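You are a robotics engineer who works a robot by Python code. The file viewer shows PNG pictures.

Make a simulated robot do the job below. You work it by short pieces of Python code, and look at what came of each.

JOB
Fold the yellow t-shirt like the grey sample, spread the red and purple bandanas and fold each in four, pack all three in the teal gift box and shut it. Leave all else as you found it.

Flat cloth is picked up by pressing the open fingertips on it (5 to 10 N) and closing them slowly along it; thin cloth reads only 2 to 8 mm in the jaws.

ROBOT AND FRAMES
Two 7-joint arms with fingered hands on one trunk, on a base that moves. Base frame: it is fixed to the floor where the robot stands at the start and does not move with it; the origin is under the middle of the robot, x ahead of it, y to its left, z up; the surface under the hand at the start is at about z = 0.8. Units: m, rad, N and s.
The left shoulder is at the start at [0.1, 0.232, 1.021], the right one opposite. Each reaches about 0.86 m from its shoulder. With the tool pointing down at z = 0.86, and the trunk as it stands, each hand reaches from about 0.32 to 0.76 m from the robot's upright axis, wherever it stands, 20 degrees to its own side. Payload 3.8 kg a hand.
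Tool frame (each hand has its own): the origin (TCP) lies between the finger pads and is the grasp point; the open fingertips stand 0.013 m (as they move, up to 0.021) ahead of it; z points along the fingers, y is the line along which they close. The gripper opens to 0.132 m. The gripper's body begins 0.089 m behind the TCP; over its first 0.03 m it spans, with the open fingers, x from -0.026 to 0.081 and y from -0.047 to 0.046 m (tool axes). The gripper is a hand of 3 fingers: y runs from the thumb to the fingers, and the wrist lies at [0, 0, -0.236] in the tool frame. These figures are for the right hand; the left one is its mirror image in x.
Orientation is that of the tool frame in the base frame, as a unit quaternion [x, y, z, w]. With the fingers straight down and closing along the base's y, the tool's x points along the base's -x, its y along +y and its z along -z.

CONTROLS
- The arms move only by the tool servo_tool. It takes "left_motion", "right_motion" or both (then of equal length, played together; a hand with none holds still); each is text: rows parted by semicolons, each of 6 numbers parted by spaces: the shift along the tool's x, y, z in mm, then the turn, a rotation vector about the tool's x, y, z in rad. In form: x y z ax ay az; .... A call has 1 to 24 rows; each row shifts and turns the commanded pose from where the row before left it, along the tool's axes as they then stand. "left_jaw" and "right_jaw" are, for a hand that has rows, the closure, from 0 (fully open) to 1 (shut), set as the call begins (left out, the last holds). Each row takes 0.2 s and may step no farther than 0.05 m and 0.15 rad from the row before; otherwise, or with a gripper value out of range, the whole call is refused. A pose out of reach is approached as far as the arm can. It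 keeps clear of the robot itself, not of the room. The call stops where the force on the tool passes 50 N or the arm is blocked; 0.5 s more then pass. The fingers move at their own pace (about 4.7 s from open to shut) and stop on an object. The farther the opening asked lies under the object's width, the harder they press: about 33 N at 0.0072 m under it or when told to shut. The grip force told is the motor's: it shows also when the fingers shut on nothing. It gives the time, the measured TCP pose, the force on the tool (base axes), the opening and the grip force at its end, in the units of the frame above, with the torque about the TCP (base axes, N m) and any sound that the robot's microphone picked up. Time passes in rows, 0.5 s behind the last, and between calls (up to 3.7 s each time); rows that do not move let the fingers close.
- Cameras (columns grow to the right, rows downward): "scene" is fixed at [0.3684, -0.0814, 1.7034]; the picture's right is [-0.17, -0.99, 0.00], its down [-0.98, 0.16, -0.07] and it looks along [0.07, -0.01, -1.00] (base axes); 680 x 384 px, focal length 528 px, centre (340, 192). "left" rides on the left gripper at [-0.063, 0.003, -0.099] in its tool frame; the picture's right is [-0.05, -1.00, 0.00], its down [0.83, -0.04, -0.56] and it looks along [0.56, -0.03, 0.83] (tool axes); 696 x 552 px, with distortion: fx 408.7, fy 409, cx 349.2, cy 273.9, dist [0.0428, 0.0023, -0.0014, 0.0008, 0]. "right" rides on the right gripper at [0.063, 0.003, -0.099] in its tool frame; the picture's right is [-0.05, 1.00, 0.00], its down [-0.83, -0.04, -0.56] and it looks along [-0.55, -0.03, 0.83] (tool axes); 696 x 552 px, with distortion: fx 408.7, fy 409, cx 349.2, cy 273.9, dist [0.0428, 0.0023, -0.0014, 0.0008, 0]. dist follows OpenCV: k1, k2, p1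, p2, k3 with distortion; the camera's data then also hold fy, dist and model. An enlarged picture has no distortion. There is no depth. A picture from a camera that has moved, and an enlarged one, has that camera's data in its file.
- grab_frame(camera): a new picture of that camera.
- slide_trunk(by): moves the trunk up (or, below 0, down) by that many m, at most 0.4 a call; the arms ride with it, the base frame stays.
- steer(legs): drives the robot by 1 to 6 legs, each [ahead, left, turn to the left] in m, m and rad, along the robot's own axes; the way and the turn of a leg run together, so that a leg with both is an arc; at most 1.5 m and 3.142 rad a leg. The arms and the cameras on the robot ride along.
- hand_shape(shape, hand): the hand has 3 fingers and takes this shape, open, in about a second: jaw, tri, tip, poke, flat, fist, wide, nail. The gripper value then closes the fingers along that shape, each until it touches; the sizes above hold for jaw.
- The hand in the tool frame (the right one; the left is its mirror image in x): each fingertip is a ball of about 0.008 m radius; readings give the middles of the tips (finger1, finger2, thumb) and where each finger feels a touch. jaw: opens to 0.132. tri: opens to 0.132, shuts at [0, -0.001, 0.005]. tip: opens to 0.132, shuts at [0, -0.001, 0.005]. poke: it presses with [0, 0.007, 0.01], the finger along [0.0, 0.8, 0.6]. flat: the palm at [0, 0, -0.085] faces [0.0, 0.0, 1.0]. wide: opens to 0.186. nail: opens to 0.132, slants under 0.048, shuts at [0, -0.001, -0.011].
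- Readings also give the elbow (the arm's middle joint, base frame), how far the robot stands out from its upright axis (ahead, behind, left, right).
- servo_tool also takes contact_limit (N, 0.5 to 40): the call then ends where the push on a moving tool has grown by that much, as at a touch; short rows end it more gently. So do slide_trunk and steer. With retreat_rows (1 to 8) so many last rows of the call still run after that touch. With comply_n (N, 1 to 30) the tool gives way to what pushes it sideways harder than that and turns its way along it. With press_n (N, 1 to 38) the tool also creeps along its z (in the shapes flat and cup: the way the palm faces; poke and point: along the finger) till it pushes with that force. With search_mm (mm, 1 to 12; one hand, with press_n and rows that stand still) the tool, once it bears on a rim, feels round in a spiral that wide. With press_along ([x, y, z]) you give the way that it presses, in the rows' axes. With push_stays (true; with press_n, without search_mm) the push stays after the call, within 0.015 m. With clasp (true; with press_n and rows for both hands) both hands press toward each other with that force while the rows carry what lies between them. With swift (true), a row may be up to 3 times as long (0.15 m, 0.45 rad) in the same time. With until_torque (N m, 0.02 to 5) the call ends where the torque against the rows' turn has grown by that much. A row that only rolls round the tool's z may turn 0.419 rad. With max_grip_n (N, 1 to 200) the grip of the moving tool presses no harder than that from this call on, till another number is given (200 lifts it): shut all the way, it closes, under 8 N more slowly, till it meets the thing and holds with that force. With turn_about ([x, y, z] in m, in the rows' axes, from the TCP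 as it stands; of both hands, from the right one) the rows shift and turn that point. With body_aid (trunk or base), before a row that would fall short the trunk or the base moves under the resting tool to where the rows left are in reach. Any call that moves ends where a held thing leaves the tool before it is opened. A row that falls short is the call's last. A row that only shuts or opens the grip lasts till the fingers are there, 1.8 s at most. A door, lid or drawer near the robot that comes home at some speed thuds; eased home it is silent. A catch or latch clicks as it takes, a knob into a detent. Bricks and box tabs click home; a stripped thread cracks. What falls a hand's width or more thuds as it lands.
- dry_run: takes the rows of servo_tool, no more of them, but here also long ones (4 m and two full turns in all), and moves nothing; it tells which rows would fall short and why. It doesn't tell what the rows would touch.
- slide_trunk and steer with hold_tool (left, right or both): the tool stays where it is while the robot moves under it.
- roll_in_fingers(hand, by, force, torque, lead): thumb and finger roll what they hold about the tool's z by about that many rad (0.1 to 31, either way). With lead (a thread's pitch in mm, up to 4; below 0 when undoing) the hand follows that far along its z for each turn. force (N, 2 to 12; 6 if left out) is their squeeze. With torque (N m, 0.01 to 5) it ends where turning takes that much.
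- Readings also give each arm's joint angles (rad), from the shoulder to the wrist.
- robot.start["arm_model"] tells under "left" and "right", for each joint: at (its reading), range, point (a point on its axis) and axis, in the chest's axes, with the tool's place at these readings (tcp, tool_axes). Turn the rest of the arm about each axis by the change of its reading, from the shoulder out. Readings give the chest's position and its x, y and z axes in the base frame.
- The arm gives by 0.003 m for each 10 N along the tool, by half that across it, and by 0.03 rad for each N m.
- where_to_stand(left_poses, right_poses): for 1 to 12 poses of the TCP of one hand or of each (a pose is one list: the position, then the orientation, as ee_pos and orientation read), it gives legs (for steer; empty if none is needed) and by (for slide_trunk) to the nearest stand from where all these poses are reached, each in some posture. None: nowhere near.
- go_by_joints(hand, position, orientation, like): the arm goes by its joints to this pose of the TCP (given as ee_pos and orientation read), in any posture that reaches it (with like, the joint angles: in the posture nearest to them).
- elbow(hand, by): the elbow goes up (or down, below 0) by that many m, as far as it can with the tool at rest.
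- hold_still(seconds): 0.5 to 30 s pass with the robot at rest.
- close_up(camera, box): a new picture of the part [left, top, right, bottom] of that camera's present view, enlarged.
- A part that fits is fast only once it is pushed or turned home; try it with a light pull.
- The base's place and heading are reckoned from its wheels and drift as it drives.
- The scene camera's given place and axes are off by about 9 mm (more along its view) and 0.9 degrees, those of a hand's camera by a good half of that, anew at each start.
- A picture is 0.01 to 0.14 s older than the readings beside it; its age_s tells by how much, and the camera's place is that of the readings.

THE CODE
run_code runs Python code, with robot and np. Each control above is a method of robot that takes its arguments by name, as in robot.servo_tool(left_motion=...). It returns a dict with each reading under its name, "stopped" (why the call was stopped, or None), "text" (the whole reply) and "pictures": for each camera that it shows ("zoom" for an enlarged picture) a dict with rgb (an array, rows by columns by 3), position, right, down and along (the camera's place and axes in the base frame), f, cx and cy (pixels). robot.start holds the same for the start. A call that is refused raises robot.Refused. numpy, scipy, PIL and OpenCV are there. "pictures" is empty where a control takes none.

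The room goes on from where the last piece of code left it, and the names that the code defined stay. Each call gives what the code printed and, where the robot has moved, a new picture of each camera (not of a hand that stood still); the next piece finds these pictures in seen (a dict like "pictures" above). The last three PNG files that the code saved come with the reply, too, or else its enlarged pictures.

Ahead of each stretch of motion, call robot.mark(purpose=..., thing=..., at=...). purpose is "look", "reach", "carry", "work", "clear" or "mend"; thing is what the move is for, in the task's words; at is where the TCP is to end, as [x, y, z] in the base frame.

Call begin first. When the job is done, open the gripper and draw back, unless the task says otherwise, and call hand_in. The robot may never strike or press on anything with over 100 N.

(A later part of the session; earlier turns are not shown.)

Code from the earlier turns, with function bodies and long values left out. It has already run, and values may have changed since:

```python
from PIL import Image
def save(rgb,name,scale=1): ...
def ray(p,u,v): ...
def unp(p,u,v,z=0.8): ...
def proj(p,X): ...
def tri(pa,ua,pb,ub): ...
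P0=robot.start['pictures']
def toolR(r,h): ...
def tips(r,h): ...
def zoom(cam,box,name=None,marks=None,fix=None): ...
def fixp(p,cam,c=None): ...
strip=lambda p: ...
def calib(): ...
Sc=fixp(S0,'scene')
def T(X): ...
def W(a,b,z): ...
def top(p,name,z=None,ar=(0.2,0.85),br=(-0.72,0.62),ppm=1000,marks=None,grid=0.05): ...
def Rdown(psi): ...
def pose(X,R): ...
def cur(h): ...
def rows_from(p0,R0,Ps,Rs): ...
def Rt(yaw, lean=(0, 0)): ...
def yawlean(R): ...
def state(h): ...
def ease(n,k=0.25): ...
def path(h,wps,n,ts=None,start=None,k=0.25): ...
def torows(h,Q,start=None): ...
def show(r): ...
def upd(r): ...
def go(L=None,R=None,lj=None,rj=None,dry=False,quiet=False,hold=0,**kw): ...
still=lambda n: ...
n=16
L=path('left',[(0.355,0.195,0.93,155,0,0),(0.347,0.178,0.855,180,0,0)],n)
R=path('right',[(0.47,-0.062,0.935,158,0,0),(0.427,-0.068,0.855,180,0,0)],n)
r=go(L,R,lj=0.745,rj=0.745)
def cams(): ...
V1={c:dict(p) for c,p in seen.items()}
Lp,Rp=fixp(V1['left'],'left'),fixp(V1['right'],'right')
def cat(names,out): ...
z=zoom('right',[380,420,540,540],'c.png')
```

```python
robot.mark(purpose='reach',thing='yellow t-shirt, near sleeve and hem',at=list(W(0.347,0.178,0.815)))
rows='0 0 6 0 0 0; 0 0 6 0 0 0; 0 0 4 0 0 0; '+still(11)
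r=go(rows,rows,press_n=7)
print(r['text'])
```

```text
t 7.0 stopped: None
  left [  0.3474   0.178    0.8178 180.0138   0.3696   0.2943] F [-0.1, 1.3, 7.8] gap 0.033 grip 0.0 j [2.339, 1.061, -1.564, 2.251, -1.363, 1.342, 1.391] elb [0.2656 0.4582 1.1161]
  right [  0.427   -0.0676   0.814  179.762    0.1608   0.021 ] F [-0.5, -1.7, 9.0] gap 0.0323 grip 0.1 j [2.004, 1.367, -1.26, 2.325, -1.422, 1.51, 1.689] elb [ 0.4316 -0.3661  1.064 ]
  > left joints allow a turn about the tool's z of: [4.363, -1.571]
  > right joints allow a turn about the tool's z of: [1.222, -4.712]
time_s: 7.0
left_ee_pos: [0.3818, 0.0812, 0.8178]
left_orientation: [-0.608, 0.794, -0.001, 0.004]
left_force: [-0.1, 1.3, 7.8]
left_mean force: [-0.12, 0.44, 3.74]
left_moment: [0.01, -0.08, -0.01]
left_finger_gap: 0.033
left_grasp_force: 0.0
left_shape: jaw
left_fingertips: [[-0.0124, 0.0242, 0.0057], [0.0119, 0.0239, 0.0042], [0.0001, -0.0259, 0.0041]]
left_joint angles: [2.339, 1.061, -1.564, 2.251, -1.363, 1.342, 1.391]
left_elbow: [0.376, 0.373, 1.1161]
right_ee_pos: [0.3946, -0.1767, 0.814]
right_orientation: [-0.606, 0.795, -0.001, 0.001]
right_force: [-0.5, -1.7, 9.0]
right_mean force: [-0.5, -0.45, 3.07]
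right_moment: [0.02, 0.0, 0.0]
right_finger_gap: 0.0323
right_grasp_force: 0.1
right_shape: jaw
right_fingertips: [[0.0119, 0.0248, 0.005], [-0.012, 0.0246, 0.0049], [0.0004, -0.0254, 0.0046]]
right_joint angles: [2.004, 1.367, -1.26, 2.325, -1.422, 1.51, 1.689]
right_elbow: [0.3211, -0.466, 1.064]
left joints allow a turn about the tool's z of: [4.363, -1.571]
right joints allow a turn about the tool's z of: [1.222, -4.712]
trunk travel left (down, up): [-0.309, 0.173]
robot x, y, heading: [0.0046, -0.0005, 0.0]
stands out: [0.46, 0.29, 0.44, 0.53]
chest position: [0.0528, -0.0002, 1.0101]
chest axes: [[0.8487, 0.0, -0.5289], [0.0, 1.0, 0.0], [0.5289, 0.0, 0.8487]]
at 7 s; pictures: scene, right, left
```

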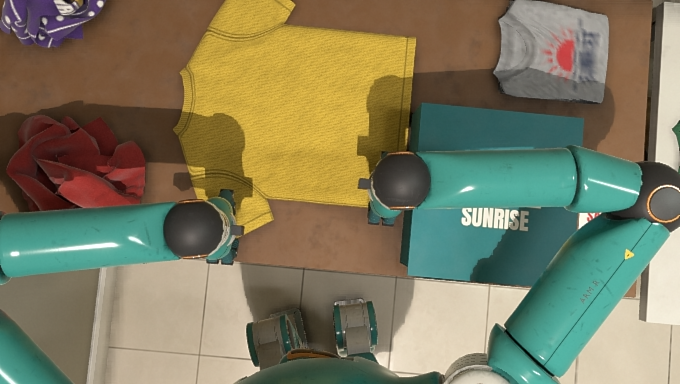

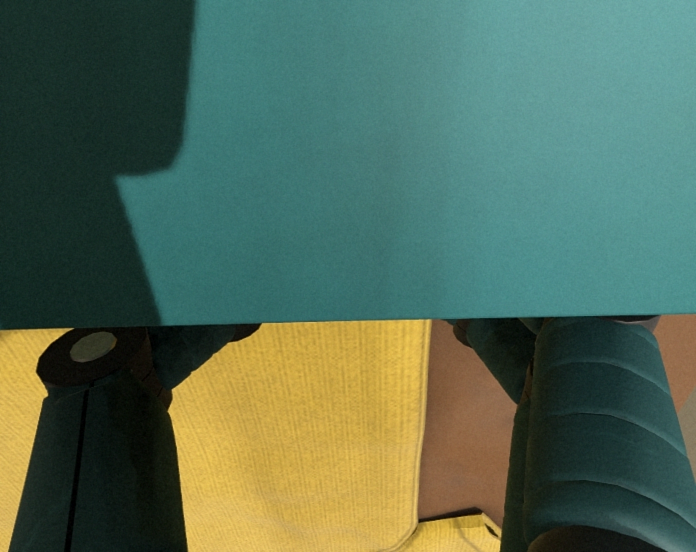

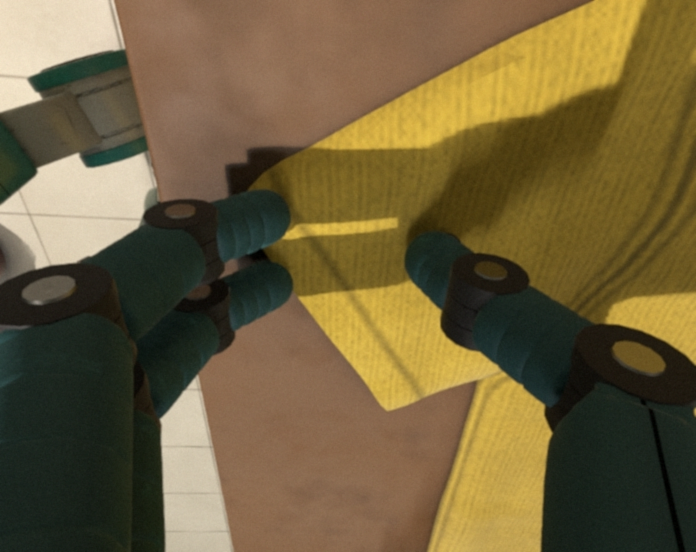

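```python
robot.mark(purpose='work',thing='yellow t-shirt, pinch near edge',at=list(W(0.359,0.178,0.816)))
rows='0 -2.5 0 0 0 0; '*5+still(4)
r=go(rows,rows,lj=1,rj=1,press_n=7)
print(r['left_fingertips'],r['right_fingertips'],[l for l in r['text'].split('\n') if 'touch' in l or 'feel' in l])
```

```text
t 9.3 stopped: None
  left [  0.3597   0.1778   0.818  180.0138   0.2303   0.1123] F [0.8, -0.7, 5.9] gap 0.0 grip 32.6 j [2.332, 1.051, -1.562, 2.208, -1.361, 1.347, 1.356] elb [0.2683 0.4556 1.114 ]
  right [  0.4394  -0.0674   0.8138 179.8532   0.2304   0.112 ] F [-0.2, 0.3, 5.0] gap 0.0 grip 33.2 j [1.997, 1.365, -1.26, 2.286, -1.428, 1.515, 1.651] elb [ 0.4316 -0.3661  1.062 ]
  > left joints allow a turn about the tool's z of: [4.363, -1.92]
  > right joints allow a turn about the tool's z of: [1.396, -4.538]
[[-0.0122, 0.004, 0.005], [0.0119, 0.0026, 0.0045], [-0.0004, -0.0076, 0.0035]] [[0.0124, 0.0056, 0.0054], [-0.0126, 0.0055, 0.0052], [0.0002, -0.0075, 0.0043]] []
at 9 s; pictures: scene, right, left
```

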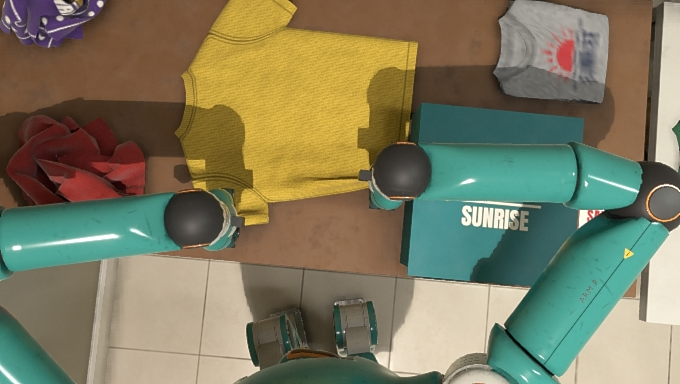

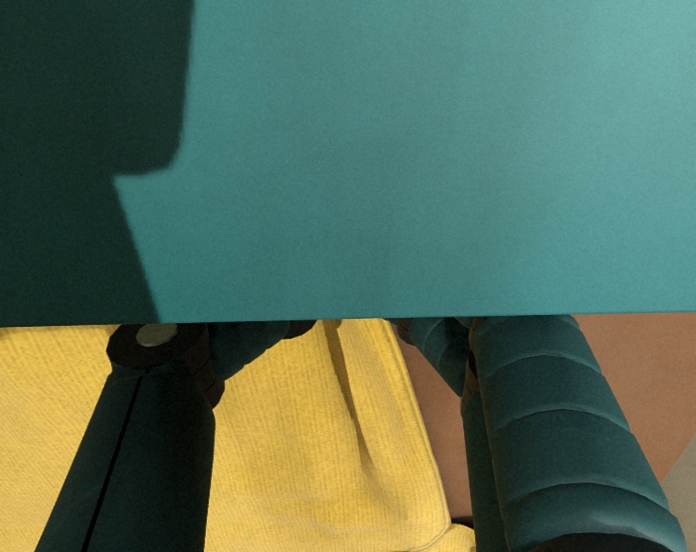

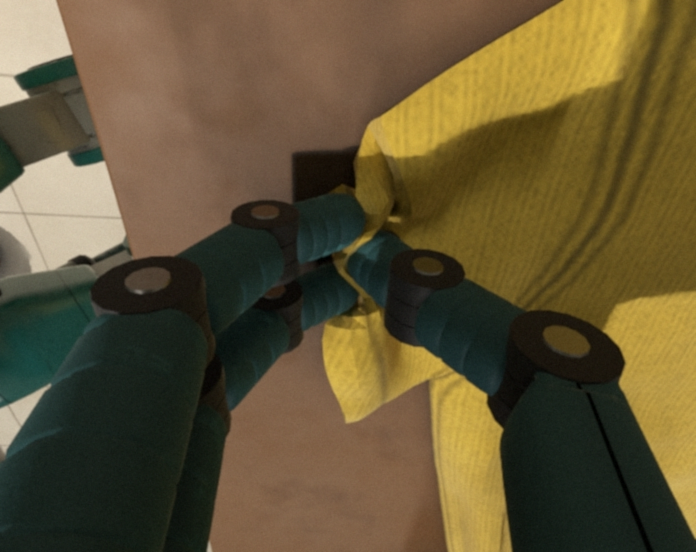

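```python
robot.mark(purpose='work',thing='yellow t-shirt, fold near side in',at=list(W(0.568,0.178,0.828)))
def arc(h,end,H,n,k=0.25,lift=0.0):
    s0=state(h); e=np.array(list(end)+list(s0[len(end):]),float); u=ease(n,k)
    th=u*np.pi; f=(1-np.cos(th))/2; f=0.7*f+0.3*u
    Q=s0+f[:,None]*(e-s0); Q[:,2]+=H*np.sin(th); return Q
n=16
L=arc('left',(0.568,0.178,0.828,180,0,0),0.07,n); R=arc('right',(0.490,-0.066,0.833,180,-25,0),0.022,n)
go(L,R,dry=True)
r=go(L,R)
```

```text
every row is in reach
left fingertips at the last pose, as now bent (base frame): [[0.594, 0.036, 0.82], [0.589, 0.013, 0.82], [0.602, 0.022, 0.821]]
right fingertips at the last pose, as now bent (base frame): [[0.446, -0.202, 0.829], [0.451, -0.179, 0.83], [0.46, -0.193, 0.825]]
t 13.3 stopped: None
  left [  0.5682   0.1778   0.8255 180.0138  -0.1606  -0.0214] F [-0.3, -0.2, 1.5] gap 0.0 grip 32.3 j [2.271, 0.682, -1.541, 1.239, -1.321, 1.489, 0.763] elb [0.3343 0.3617 1.0799]
  right [  0.4901  -0.0663   0.8315 180.1364 -25.3501  -0.265 ] F [0.2, 0.4, -0.1] gap 0.0 grip 32.7 j [1.955, 1.223, -1.25, 1.698, -1.07, 1.737, 1.223] elb [ 0.4532 -0.3312  1.0411]
  > left joints allow a turn about the tool's z of: [3.665, -2.269]
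  > right joints allow a turn about the tool's z of: [1.92, -4.363]
at 13 s; pictures: scene, right, left
```

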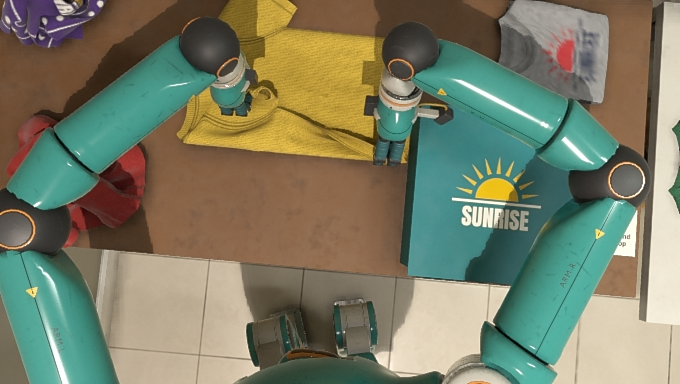

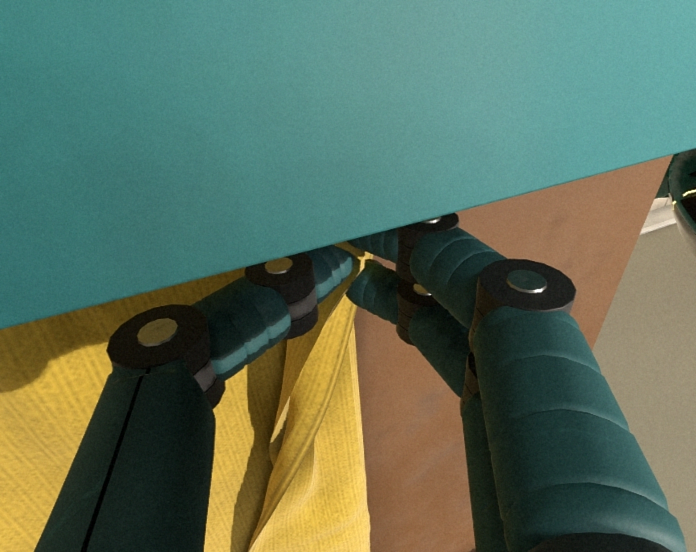

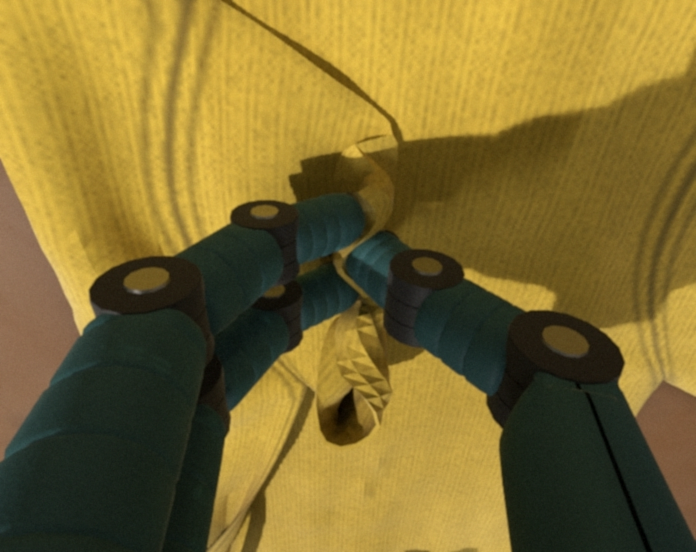

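```python
def sview(name,box=(150,0,450,200),ar=(0.36,0.82),br=(-0.16,0.36),ppm=2000,z=0.805,marks=None,grid=0.02):
    zz=fixp(zoom('scene',box),'scene'); return top(zz,name,z=z,ar=ar,br=br,ppm=ppm,grid=grid,marks=marks)
sview('a.png',box=(160,0,440,180),ar=(0.42,0.8),ppm=2400)
z=zoom('scene',[310,100,430,170],'b.png')
z=zoom('left',[250,280,450,470],'c.png')
```

```text
at 13 s; pictures: a.png, b.png, c.png
```

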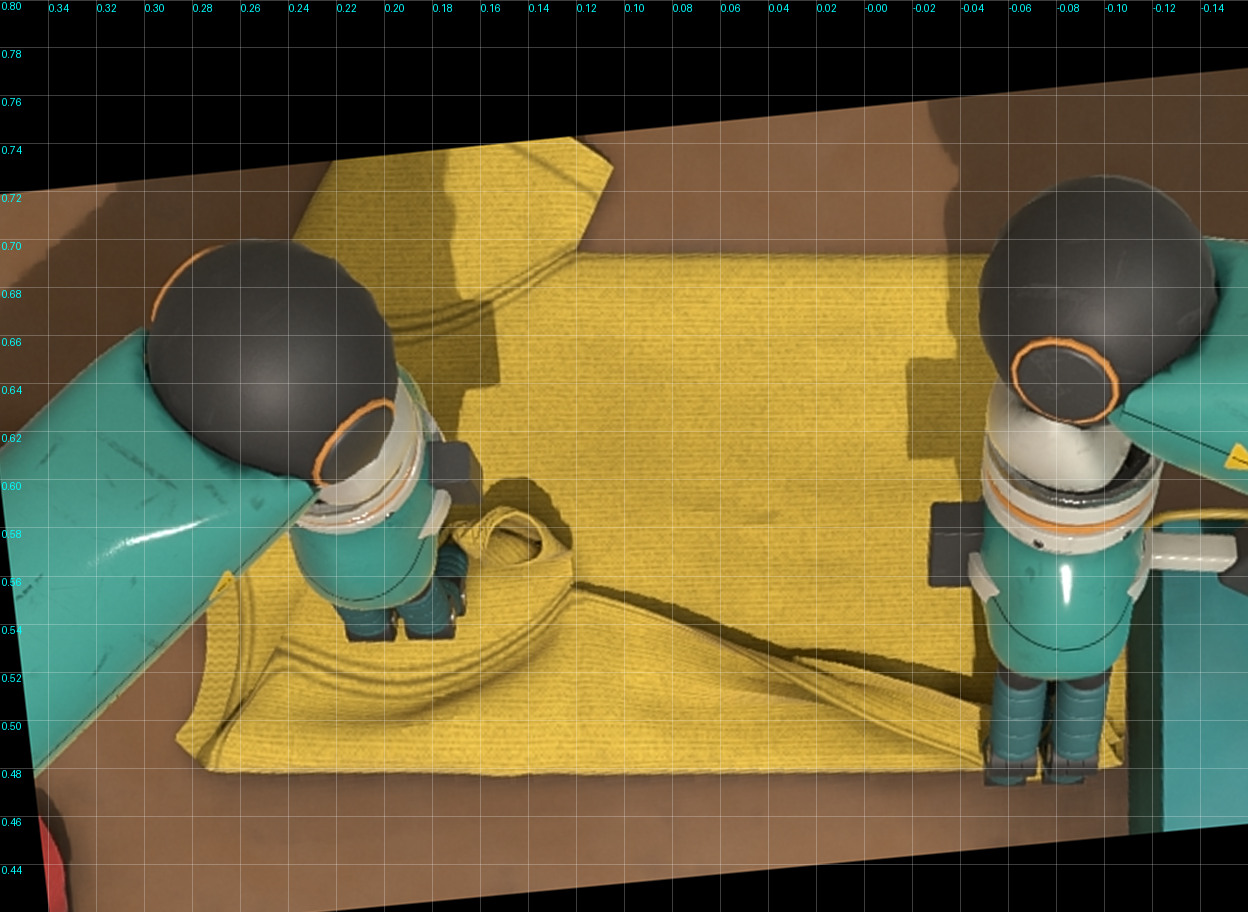

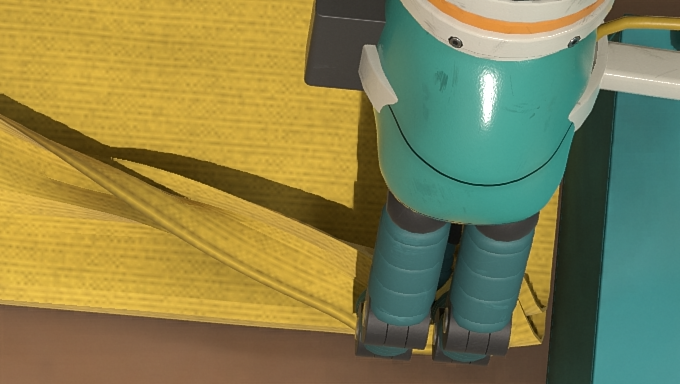

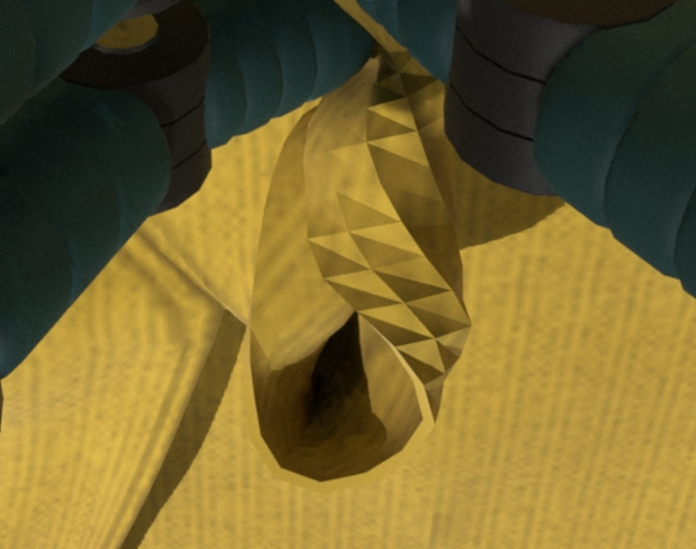

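```python
robot.mark(purpose='work',thing='yellow t-shirt, set the near fold line',at=list(W(0.543,0.178,0.825)))
def seq(*parts): return np.vstack(parts)
def stay(h,n,s0=None): return np.tile(state(h) if s0 is None else np.array(s0,float),(n,1))
R=seq(stay('right',3),path('right',[(0.505,-0.066,0.855,180,-20,0),(0.53,-0.066,0.895,180,-5,0)],11))
L=seq(stay('left',8),path('left',[(0.541,0.178,0.825,180,0,0)],6))
r=go(L,R,rj=0.72)
sview('a.png',box=(160,0,440,180),ar=(0.42,0.8),ppm=2400);
```

```text
t 17.1 stopped: None
  left [  0.541    0.1782   0.8243 180.0138   0.0696   0.091 ] F [0.6, -0.1, 1.8] gap 0.0 grip 33.2 j [2.272, 0.754, -1.539, 1.405, -1.33, 1.468, 0.855] elb [0.3242 0.3829 1.0851]
  right [  0.5297  -0.0669   0.8957 180.0835  -4.7663   0.1812] F [-0.2, -0.1, 0.0] gap 0.0384 grip 0.1 j [2.1, 1.293, -1.189, 1.815, -1.258, 1.737, 1.304] elb [ 0.4415 -0.3416  1.0811]
  > left joints allow a turn about the tool's z of: [3.84, -2.618]
  > right joints allow a turn about the tool's z of: [1.745, -4.363]
at 17 s; pictures: scene, right, left, a.png
```

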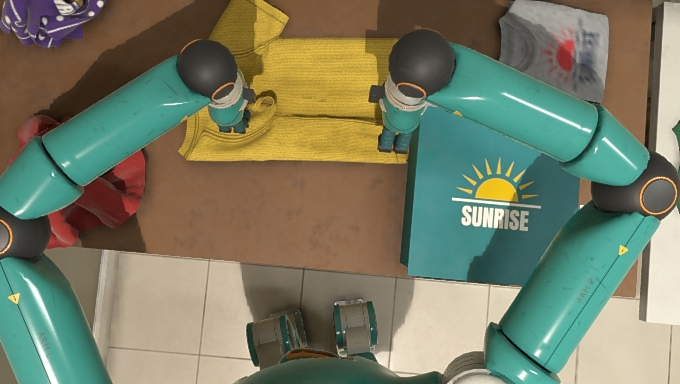

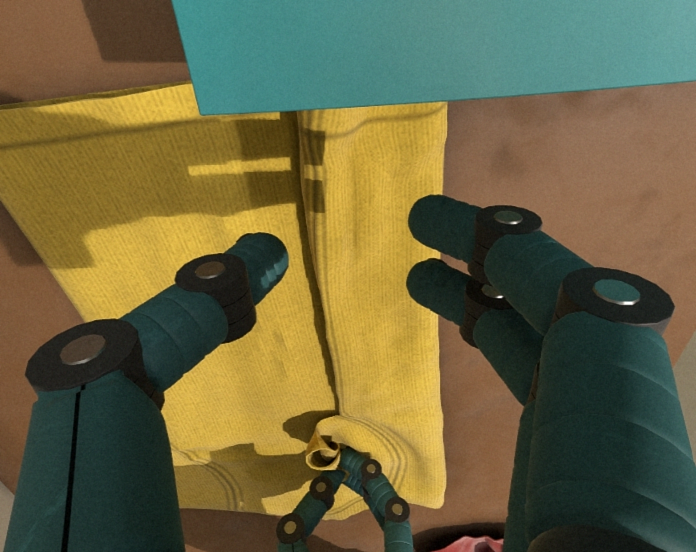

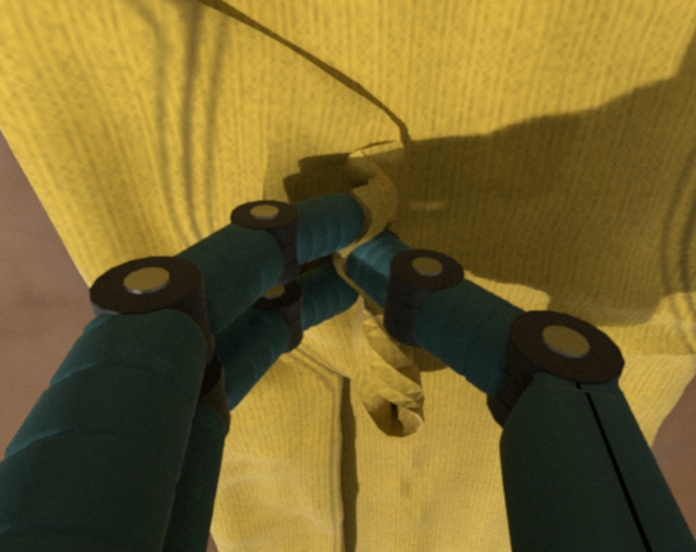

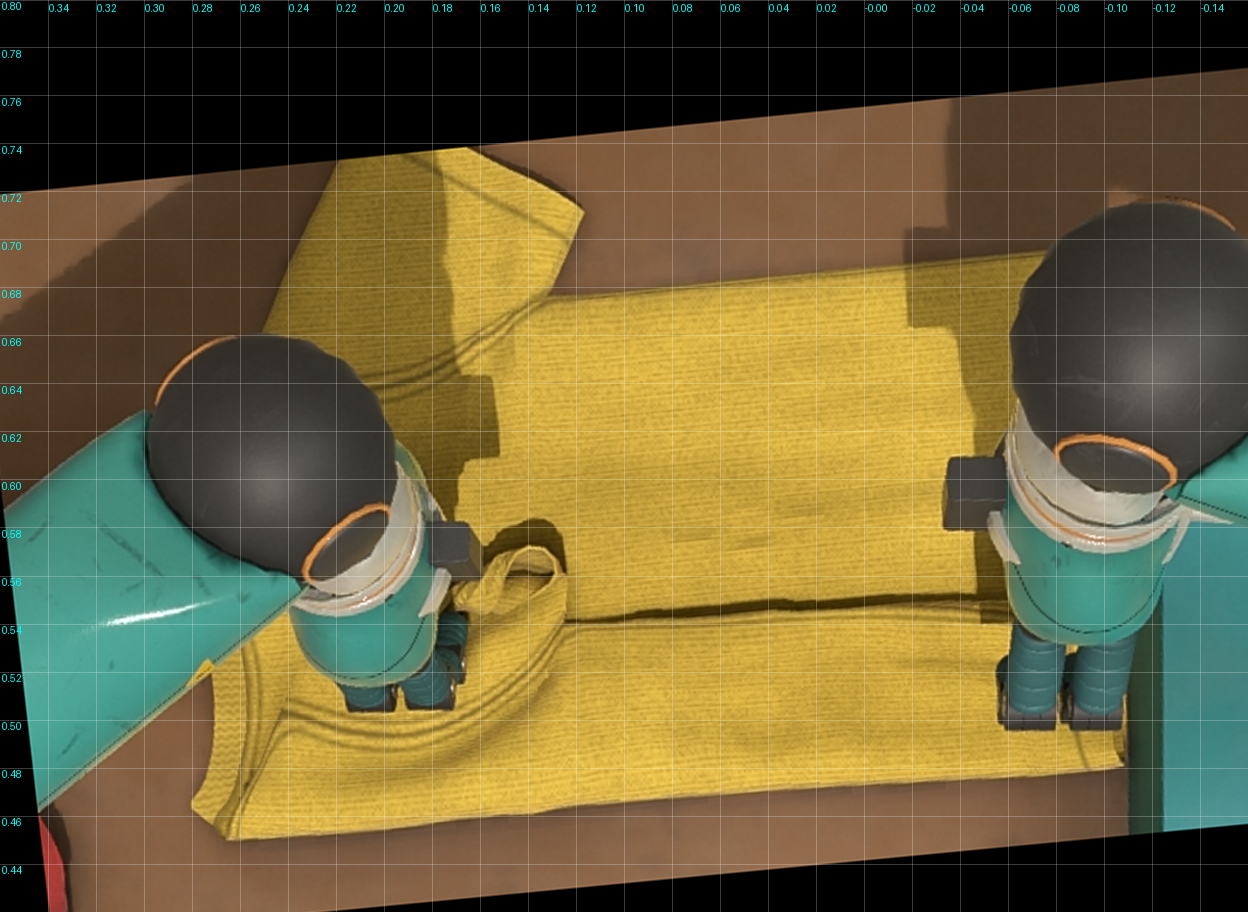

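```python
robot.mark(purpose='mend',thing='yellow t-shirt, near fold line',at=list(W(0.514,0.175,0.826)))
L=seq(path('left',[(0.525,0.177,0.862),(0.475,0.172,0.892),(0.435,0.168,0.88),(0.412,0.166,0.858)],12),
      path('left',[(0.45,0.169,0.868),(0.49,0.173,0.855),(0.514,0.175,0.826)],11,start=(0.412,0.166,0.858,180,0,0)))
r=go(L)
sview('a.png',box=(160,0,440,200),ar=(0.40,0.8),ppm=2400);
```

```text
t 22.1 stopped: None
  left [  0.514    0.1757   0.8264 180.0138  -0.182    0.1393] F [-0.3, 0.3, 0.8] gap 0.0 grip 32.7 j [2.288, 0.81, -1.545, 1.541, -1.323, 1.452, 0.937] elb [0.3163 0.3973 1.0921]
  right [  0.5296  -0.0668   0.8956 180.0835  -4.9268   0.1597] F [0.0, -0.1, 0.3] gap 0.0384 grip 0.1 j [2.126, 1.3, -1.222, 1.815, -1.246, 1.724, 1.299] elb [ 0.4405 -0.3419  1.084 ]
  > left joints allow a turn about the tool's z of: [3.84, -2.094]
at 22 s; pictures: scene, left, a.png
```

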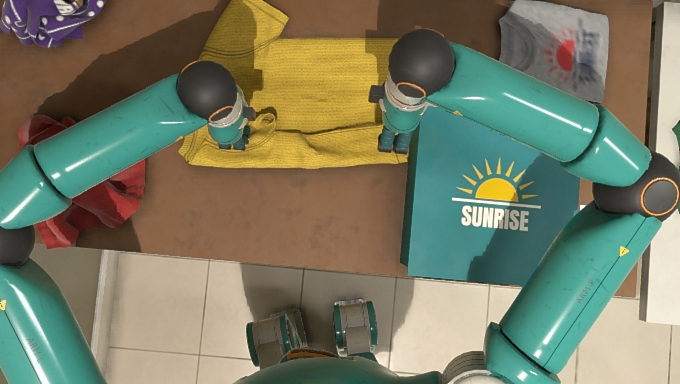

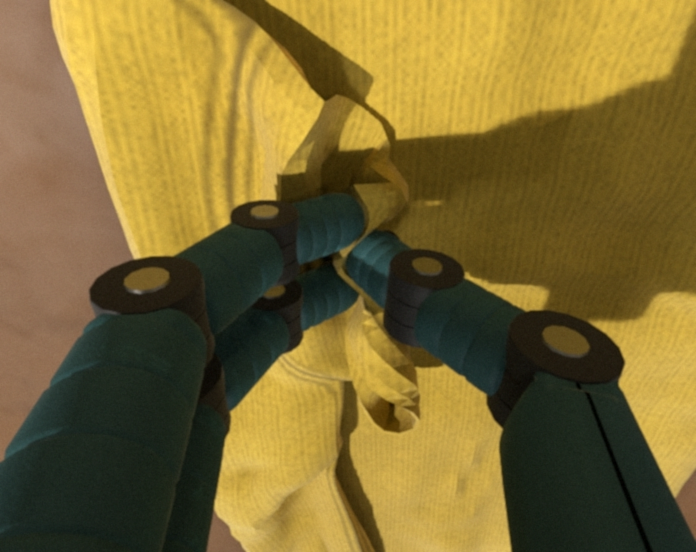

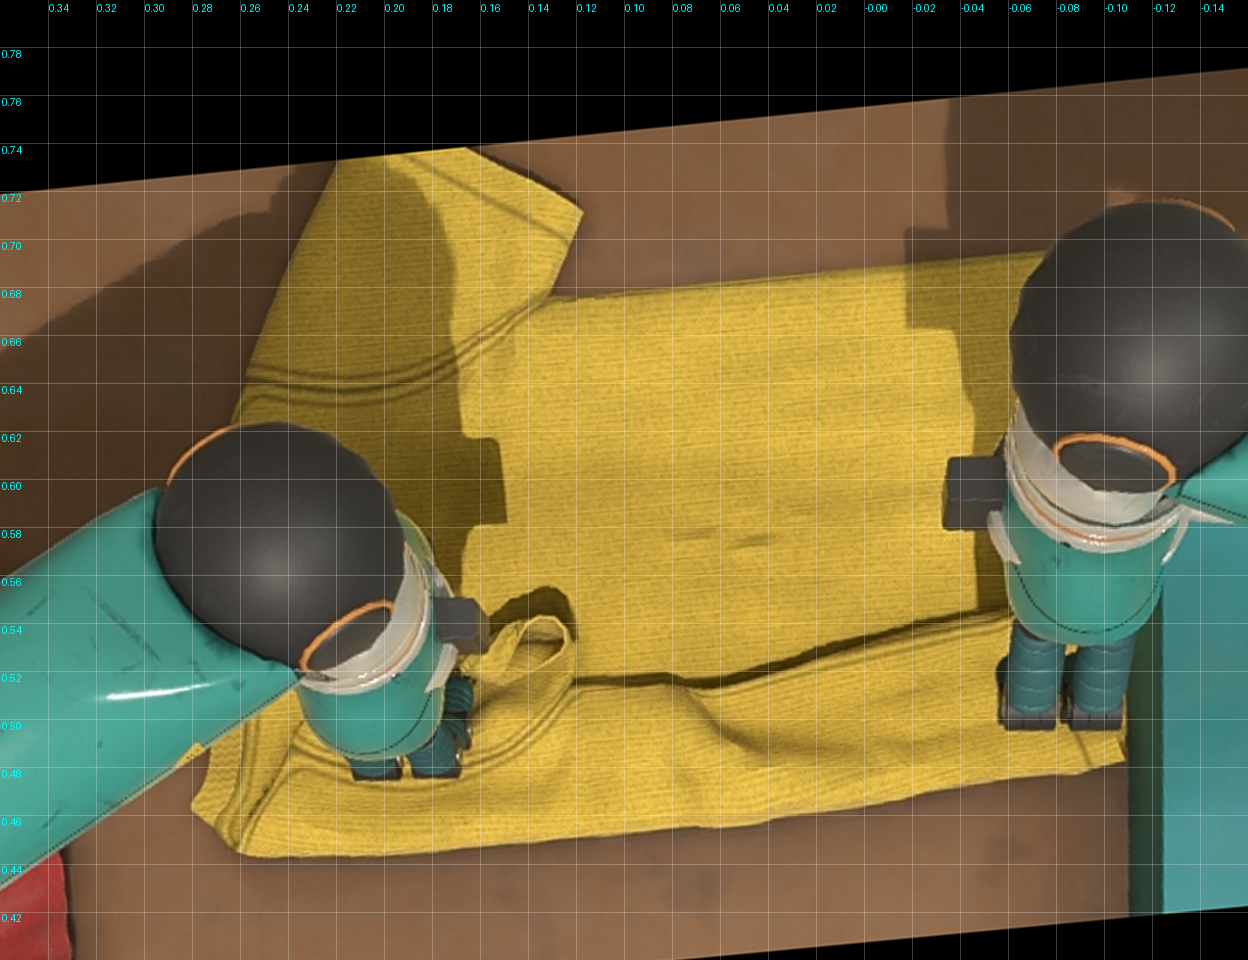

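```python
robot.mark(purpose='clear',thing='yellow t-shirt, near sleeve',at=list(W(0.56,0.185,0.90)))
L=seq(stay('left',3),path('left',[(0.528,0.177,0.85),(0.56,0.185,0.90)],10))
r=go(L,lj=0.745)
sview('a.png',box=(160,0,440,200),ar=(0.40,0.8),ppm=2400);
Sc=fixp(seen['scene'],'scene') if 'scene' in seen else Sc
print('left wall foot',T(unp(Sc,104,262,0.0)),T(unp(Sc,92,380,0.0)),T(unp(Sc,104,262,0.08)))
print('feet',T(unp(Sc,355,298,0.05)),T(unp(Sc,280,310,0.05)))
print(robot.where_to_stand(left_poses=[pose(W(0.722,0.19,0.81),Rt(185)),pose(W(0.53,0.17,0.82),Rt(185))],right_poses=[pose(W(0.67,-0.06,0.81),Rt(185)),pose(W(0.6,-0.06,0.83),Rt(185,(25,0)))])['text'])
go(path('left',[(0.722,0.19,0.81,185)],4),dry=True)
```

```text
t 25.8 stopped: None
  left [  0.5598   0.1845   0.8999 179.9227  -0.1608  -0.0212] F [0.0, 0.3, 0.1] gap 0.0358 grip 0.0 j [2.384, 0.726, -1.513, 1.229, -1.244, 1.602, 0.744] elb [0.323  0.3649 1.1189]
  right [  0.5297  -0.0668   0.8956 180.0835  -4.9268   0.1597] F [0.1, -0.2, 0.1] gap 0.0384 grip 0.0 j [2.122, 1.299, -1.222, 1.815, -1.248, 1.721, 1.299] elb [ 0.4405 -0.3419  1.0851]
  > left joints allow a turn about the tool's z of: [3.665, -2.618]
left wall foot [0.1714 0.7175 0.    ] [-0.1983  0.7116  0.    ] [0.1809 0.6842 0.08  ]
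feet [ 0.1383 -0.0854  0.05  ] [0.0806 0.1421 0.05  ]
legs: [[0.15, 0.0, 0.0], [0.0, 0.0, -0.262]]
by: 0.0
left hand would fall short: row 3, 4 (row 3: the arm is stretched; short by 0.041 m and 0.017 rad; no clear posture reaches the last pose from here; it does with the base 0.2 m ahead and 0.0 to the left; it does with the tool turned by [-0.087, -0.524, 0.0] rad about the base axes; with body_aid the robot looks for a place from which the rows are in reach)
left fingertips at the last pose, as now bent (base frame): [[0.724, 0.011, 0.805], [0.72, -0.012, 0.805], [0.773, -0.009, 0.806]]
at 26 s; pictures: scene, left, a.png
```

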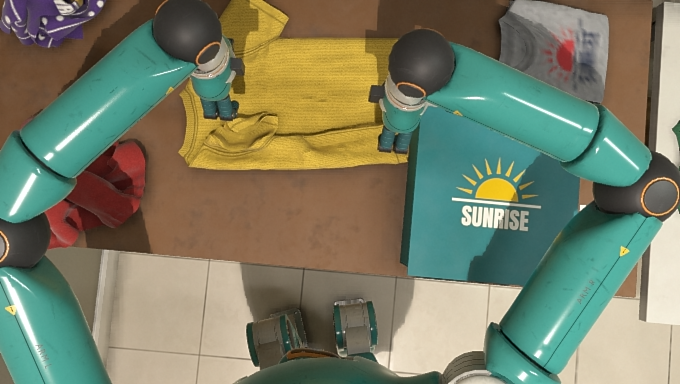

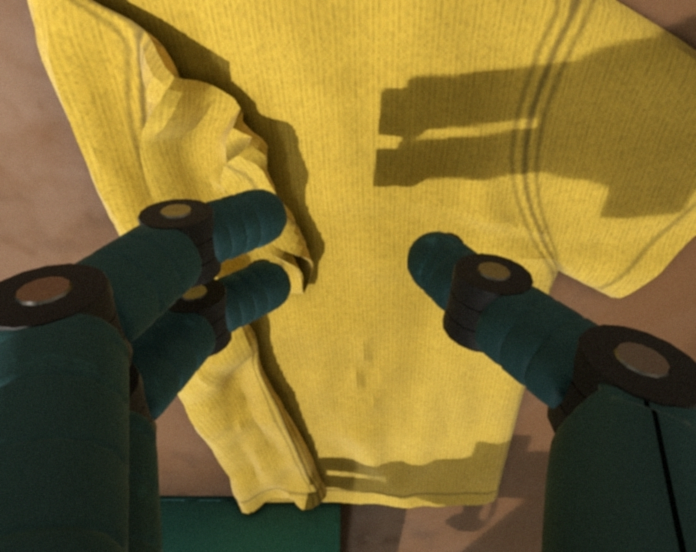

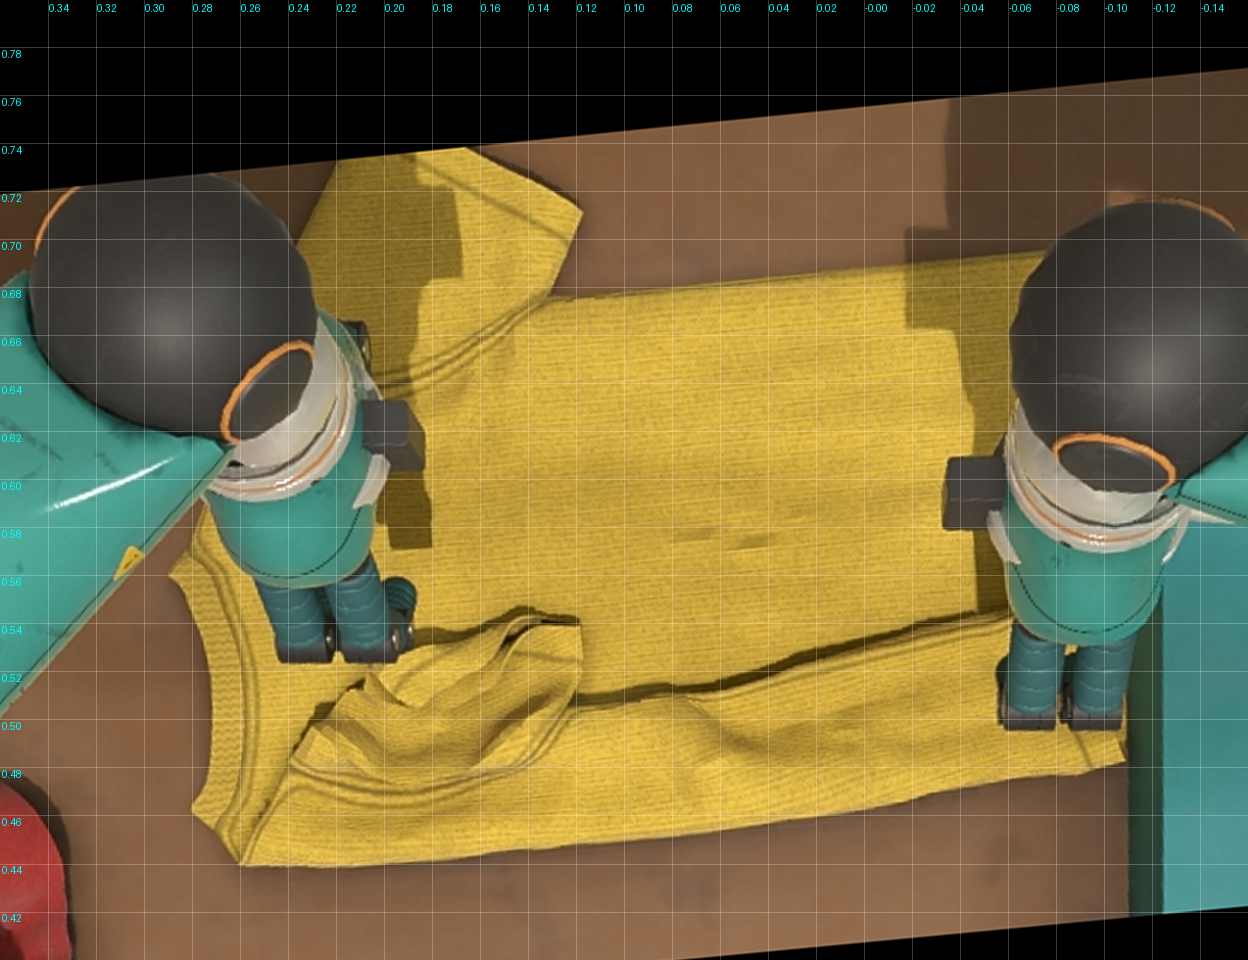

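```python
z=zoom('left',[80,0,380,240],'a.png')
z=zoom('scene',[185,100,298,175],'b.png')
z=zoom('right',[260,390,460,550],'c.png')
```

```text
at 26 s; pictures: a.png, b.png, c.png
```

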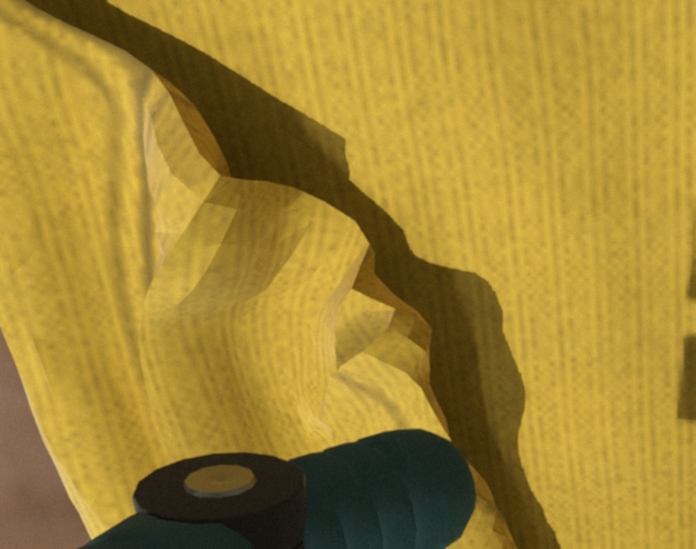

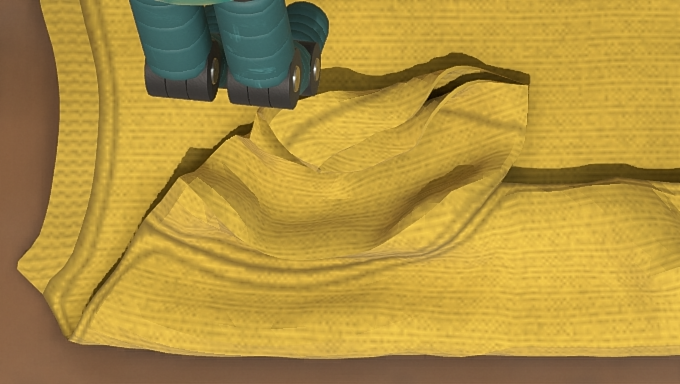

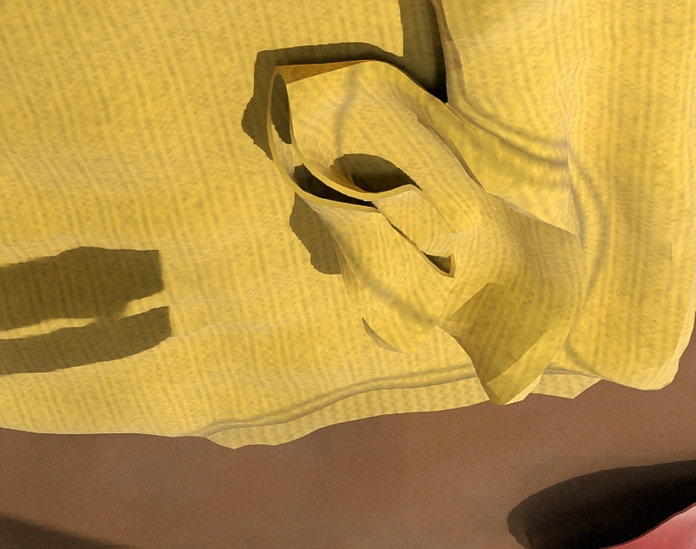

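```python
za=fixp(zoom('left',[80,0,380,240]),'left'); zb_=fixp(zoom('scene',[185,100,298,175]),'scene'); zc=fixp(zoom('right',[260,390,460,550]),'right')
for nm,a,b in [('cuff low',(528,76),(277,68)),('tip',(320,170),(452,275)),('bump',(185,174),(500,403)),('mid',(243,135),(440,325)),('armpit',(505,181),(447,101)),('loop',(460,66),(270,150))]:
    X,e=tri(zb_,a,zc,b); print(nm,T(X),round(e,4),proj(za,X))
```

```text
cuff low [0.5395 0.1176 0.8071] 0.0044 [[535.1043 634.9301]]
tip [0.5023 0.1813 0.8179] 0.0003 [[338.2345 385.3671]]
bump [0.4937 0.2224 0.8273] 0.0031 [[241.2209 156.1988]]
mid [0.508  0.2072 0.816 ] 0.0069 [[356.7299 244.5216]]
armpit [0.504  0.1207 0.8165] 0.001 [[377.5061 639.7502]]
loop [0.5414 0.1402 0.8099] 0.0018 [[542.5707 559.0547]]
at 26 s; pictures: 047_zoom.png, 048_zoom.png, 049_zoom.png
```

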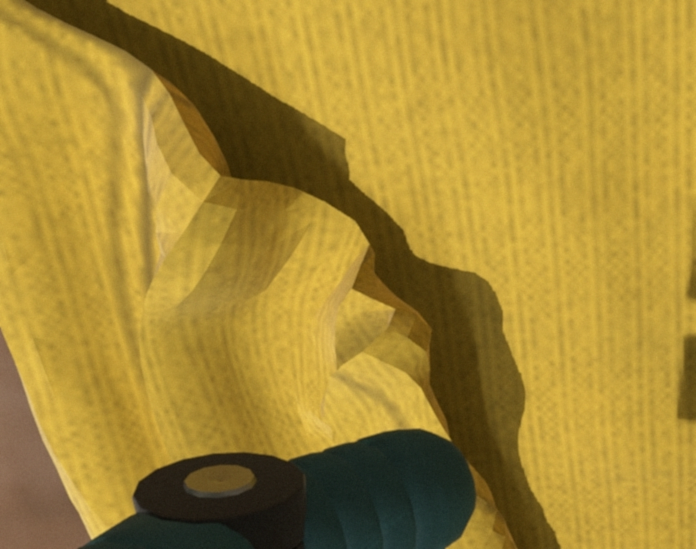

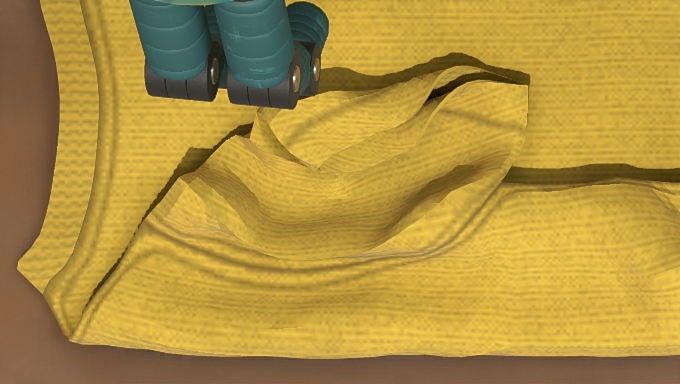

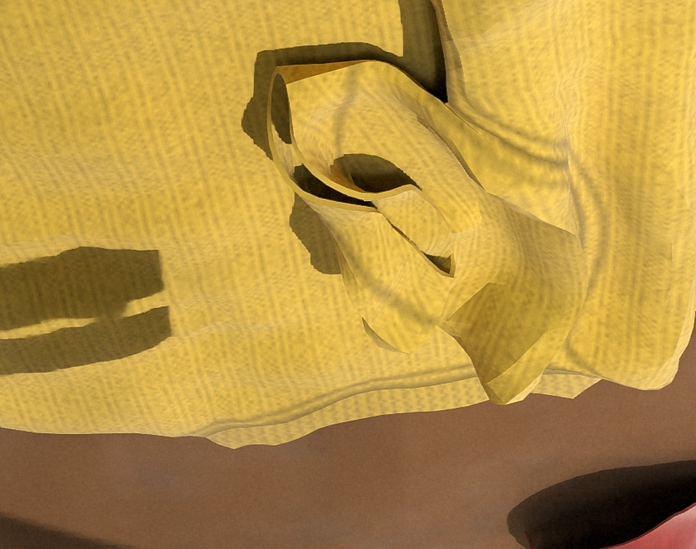

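```python
robot.mark(purpose='work',thing='yellow t-shirt, smooth the near sleeve',at=list(W(0.62,0.19,0.875)))
L=seq(path('left',[(0.49,0.187,0.875),(0.455,0.187,0.845),(0.452,0.187,0.830)],9),
      path('left',[(0.50,0.187,0.8285),(0.585,0.187,0.828),(0.61,0.188,0.845),(0.62,0.19,0.885)],15,start=(0.452,0.187,0.830,180,0,0)))
r=go(L)
sview('a.png',box=(160,0,440,200),ar=(0.40,0.8),ppm=2400);
```

```text
t 31.1 stopped: None
  left [  0.6202   0.1901   0.8851 180.0138  -0.0696  -0.091 ] F [-0.1, 0.1, 0.0] gap 0.0333 grip 0.0 j [2.344, 0.524, -1.508, 0.785, -1.297, 1.639, 0.503] elb [0.3466 0.308  1.0931]
  right [  0.5296  -0.0668   0.8955 180.0835  -4.9268   0.1597] F [0.1, -0.1, 0.0] gap 0.0384 grip 0.1 j [2.122, 1.299, -1.222, 1.815, -1.246, 1.721, 1.299] elb [ 0.4405 -0.3419  1.0851]
  > left joints allow a turn about the tool's z of: [3.491, -2.618]
at 31 s; pictures: scene, left, a.png
```

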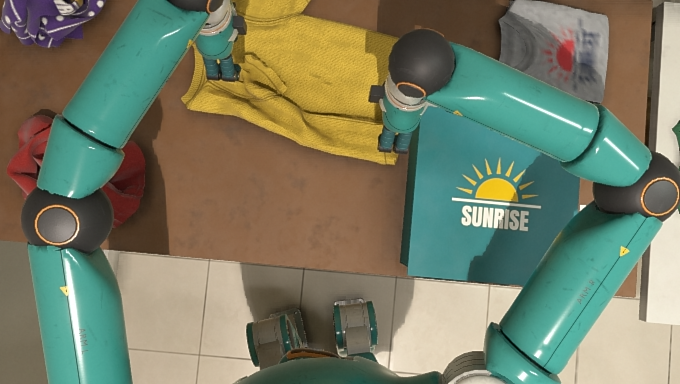

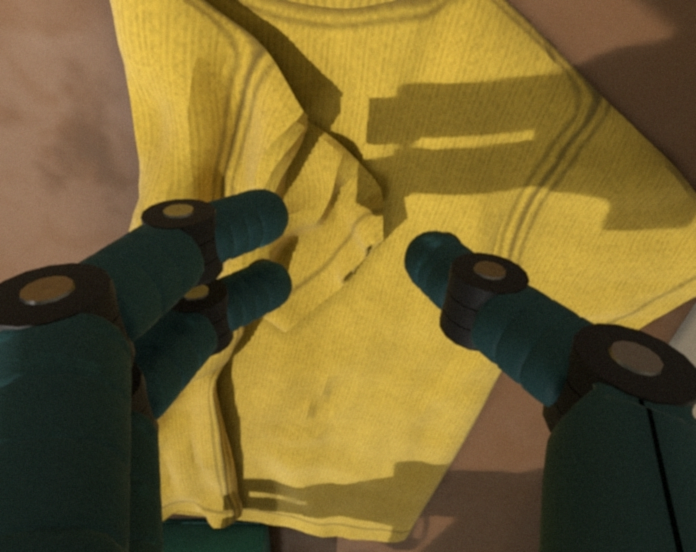

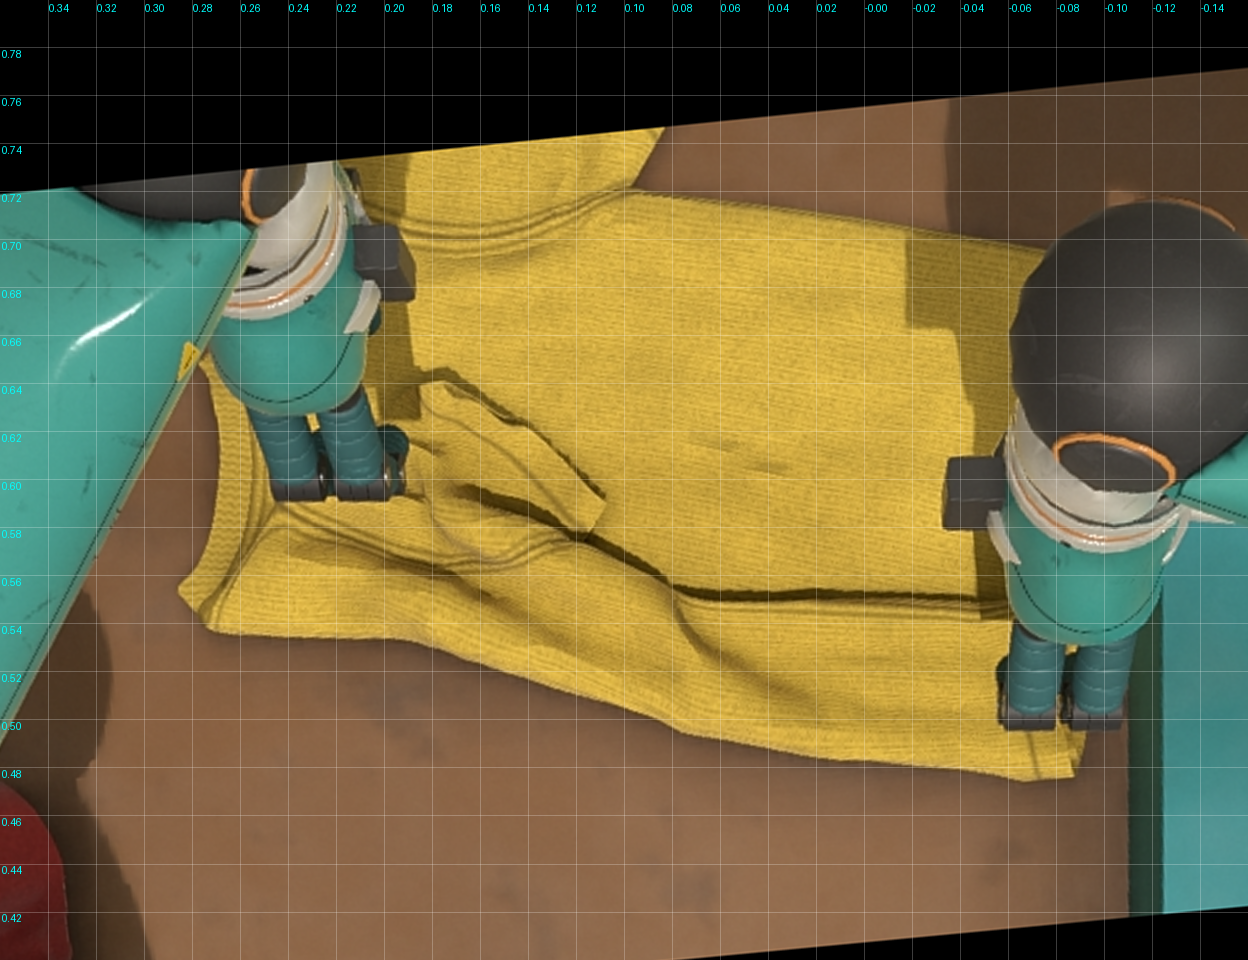

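```python
C=cams()
save(C['right']['rgb'],'a.png')
top(C['left'],'b.png',z=0.806,ar=(0.44,0.86),br=(-0.14,0.32),ppm=2000,grid=0.02)
z=zoom('right',[170,330,470,552],'c.png')
```

```text
at 31 s; pictures: a.png, b.png, c.png
```

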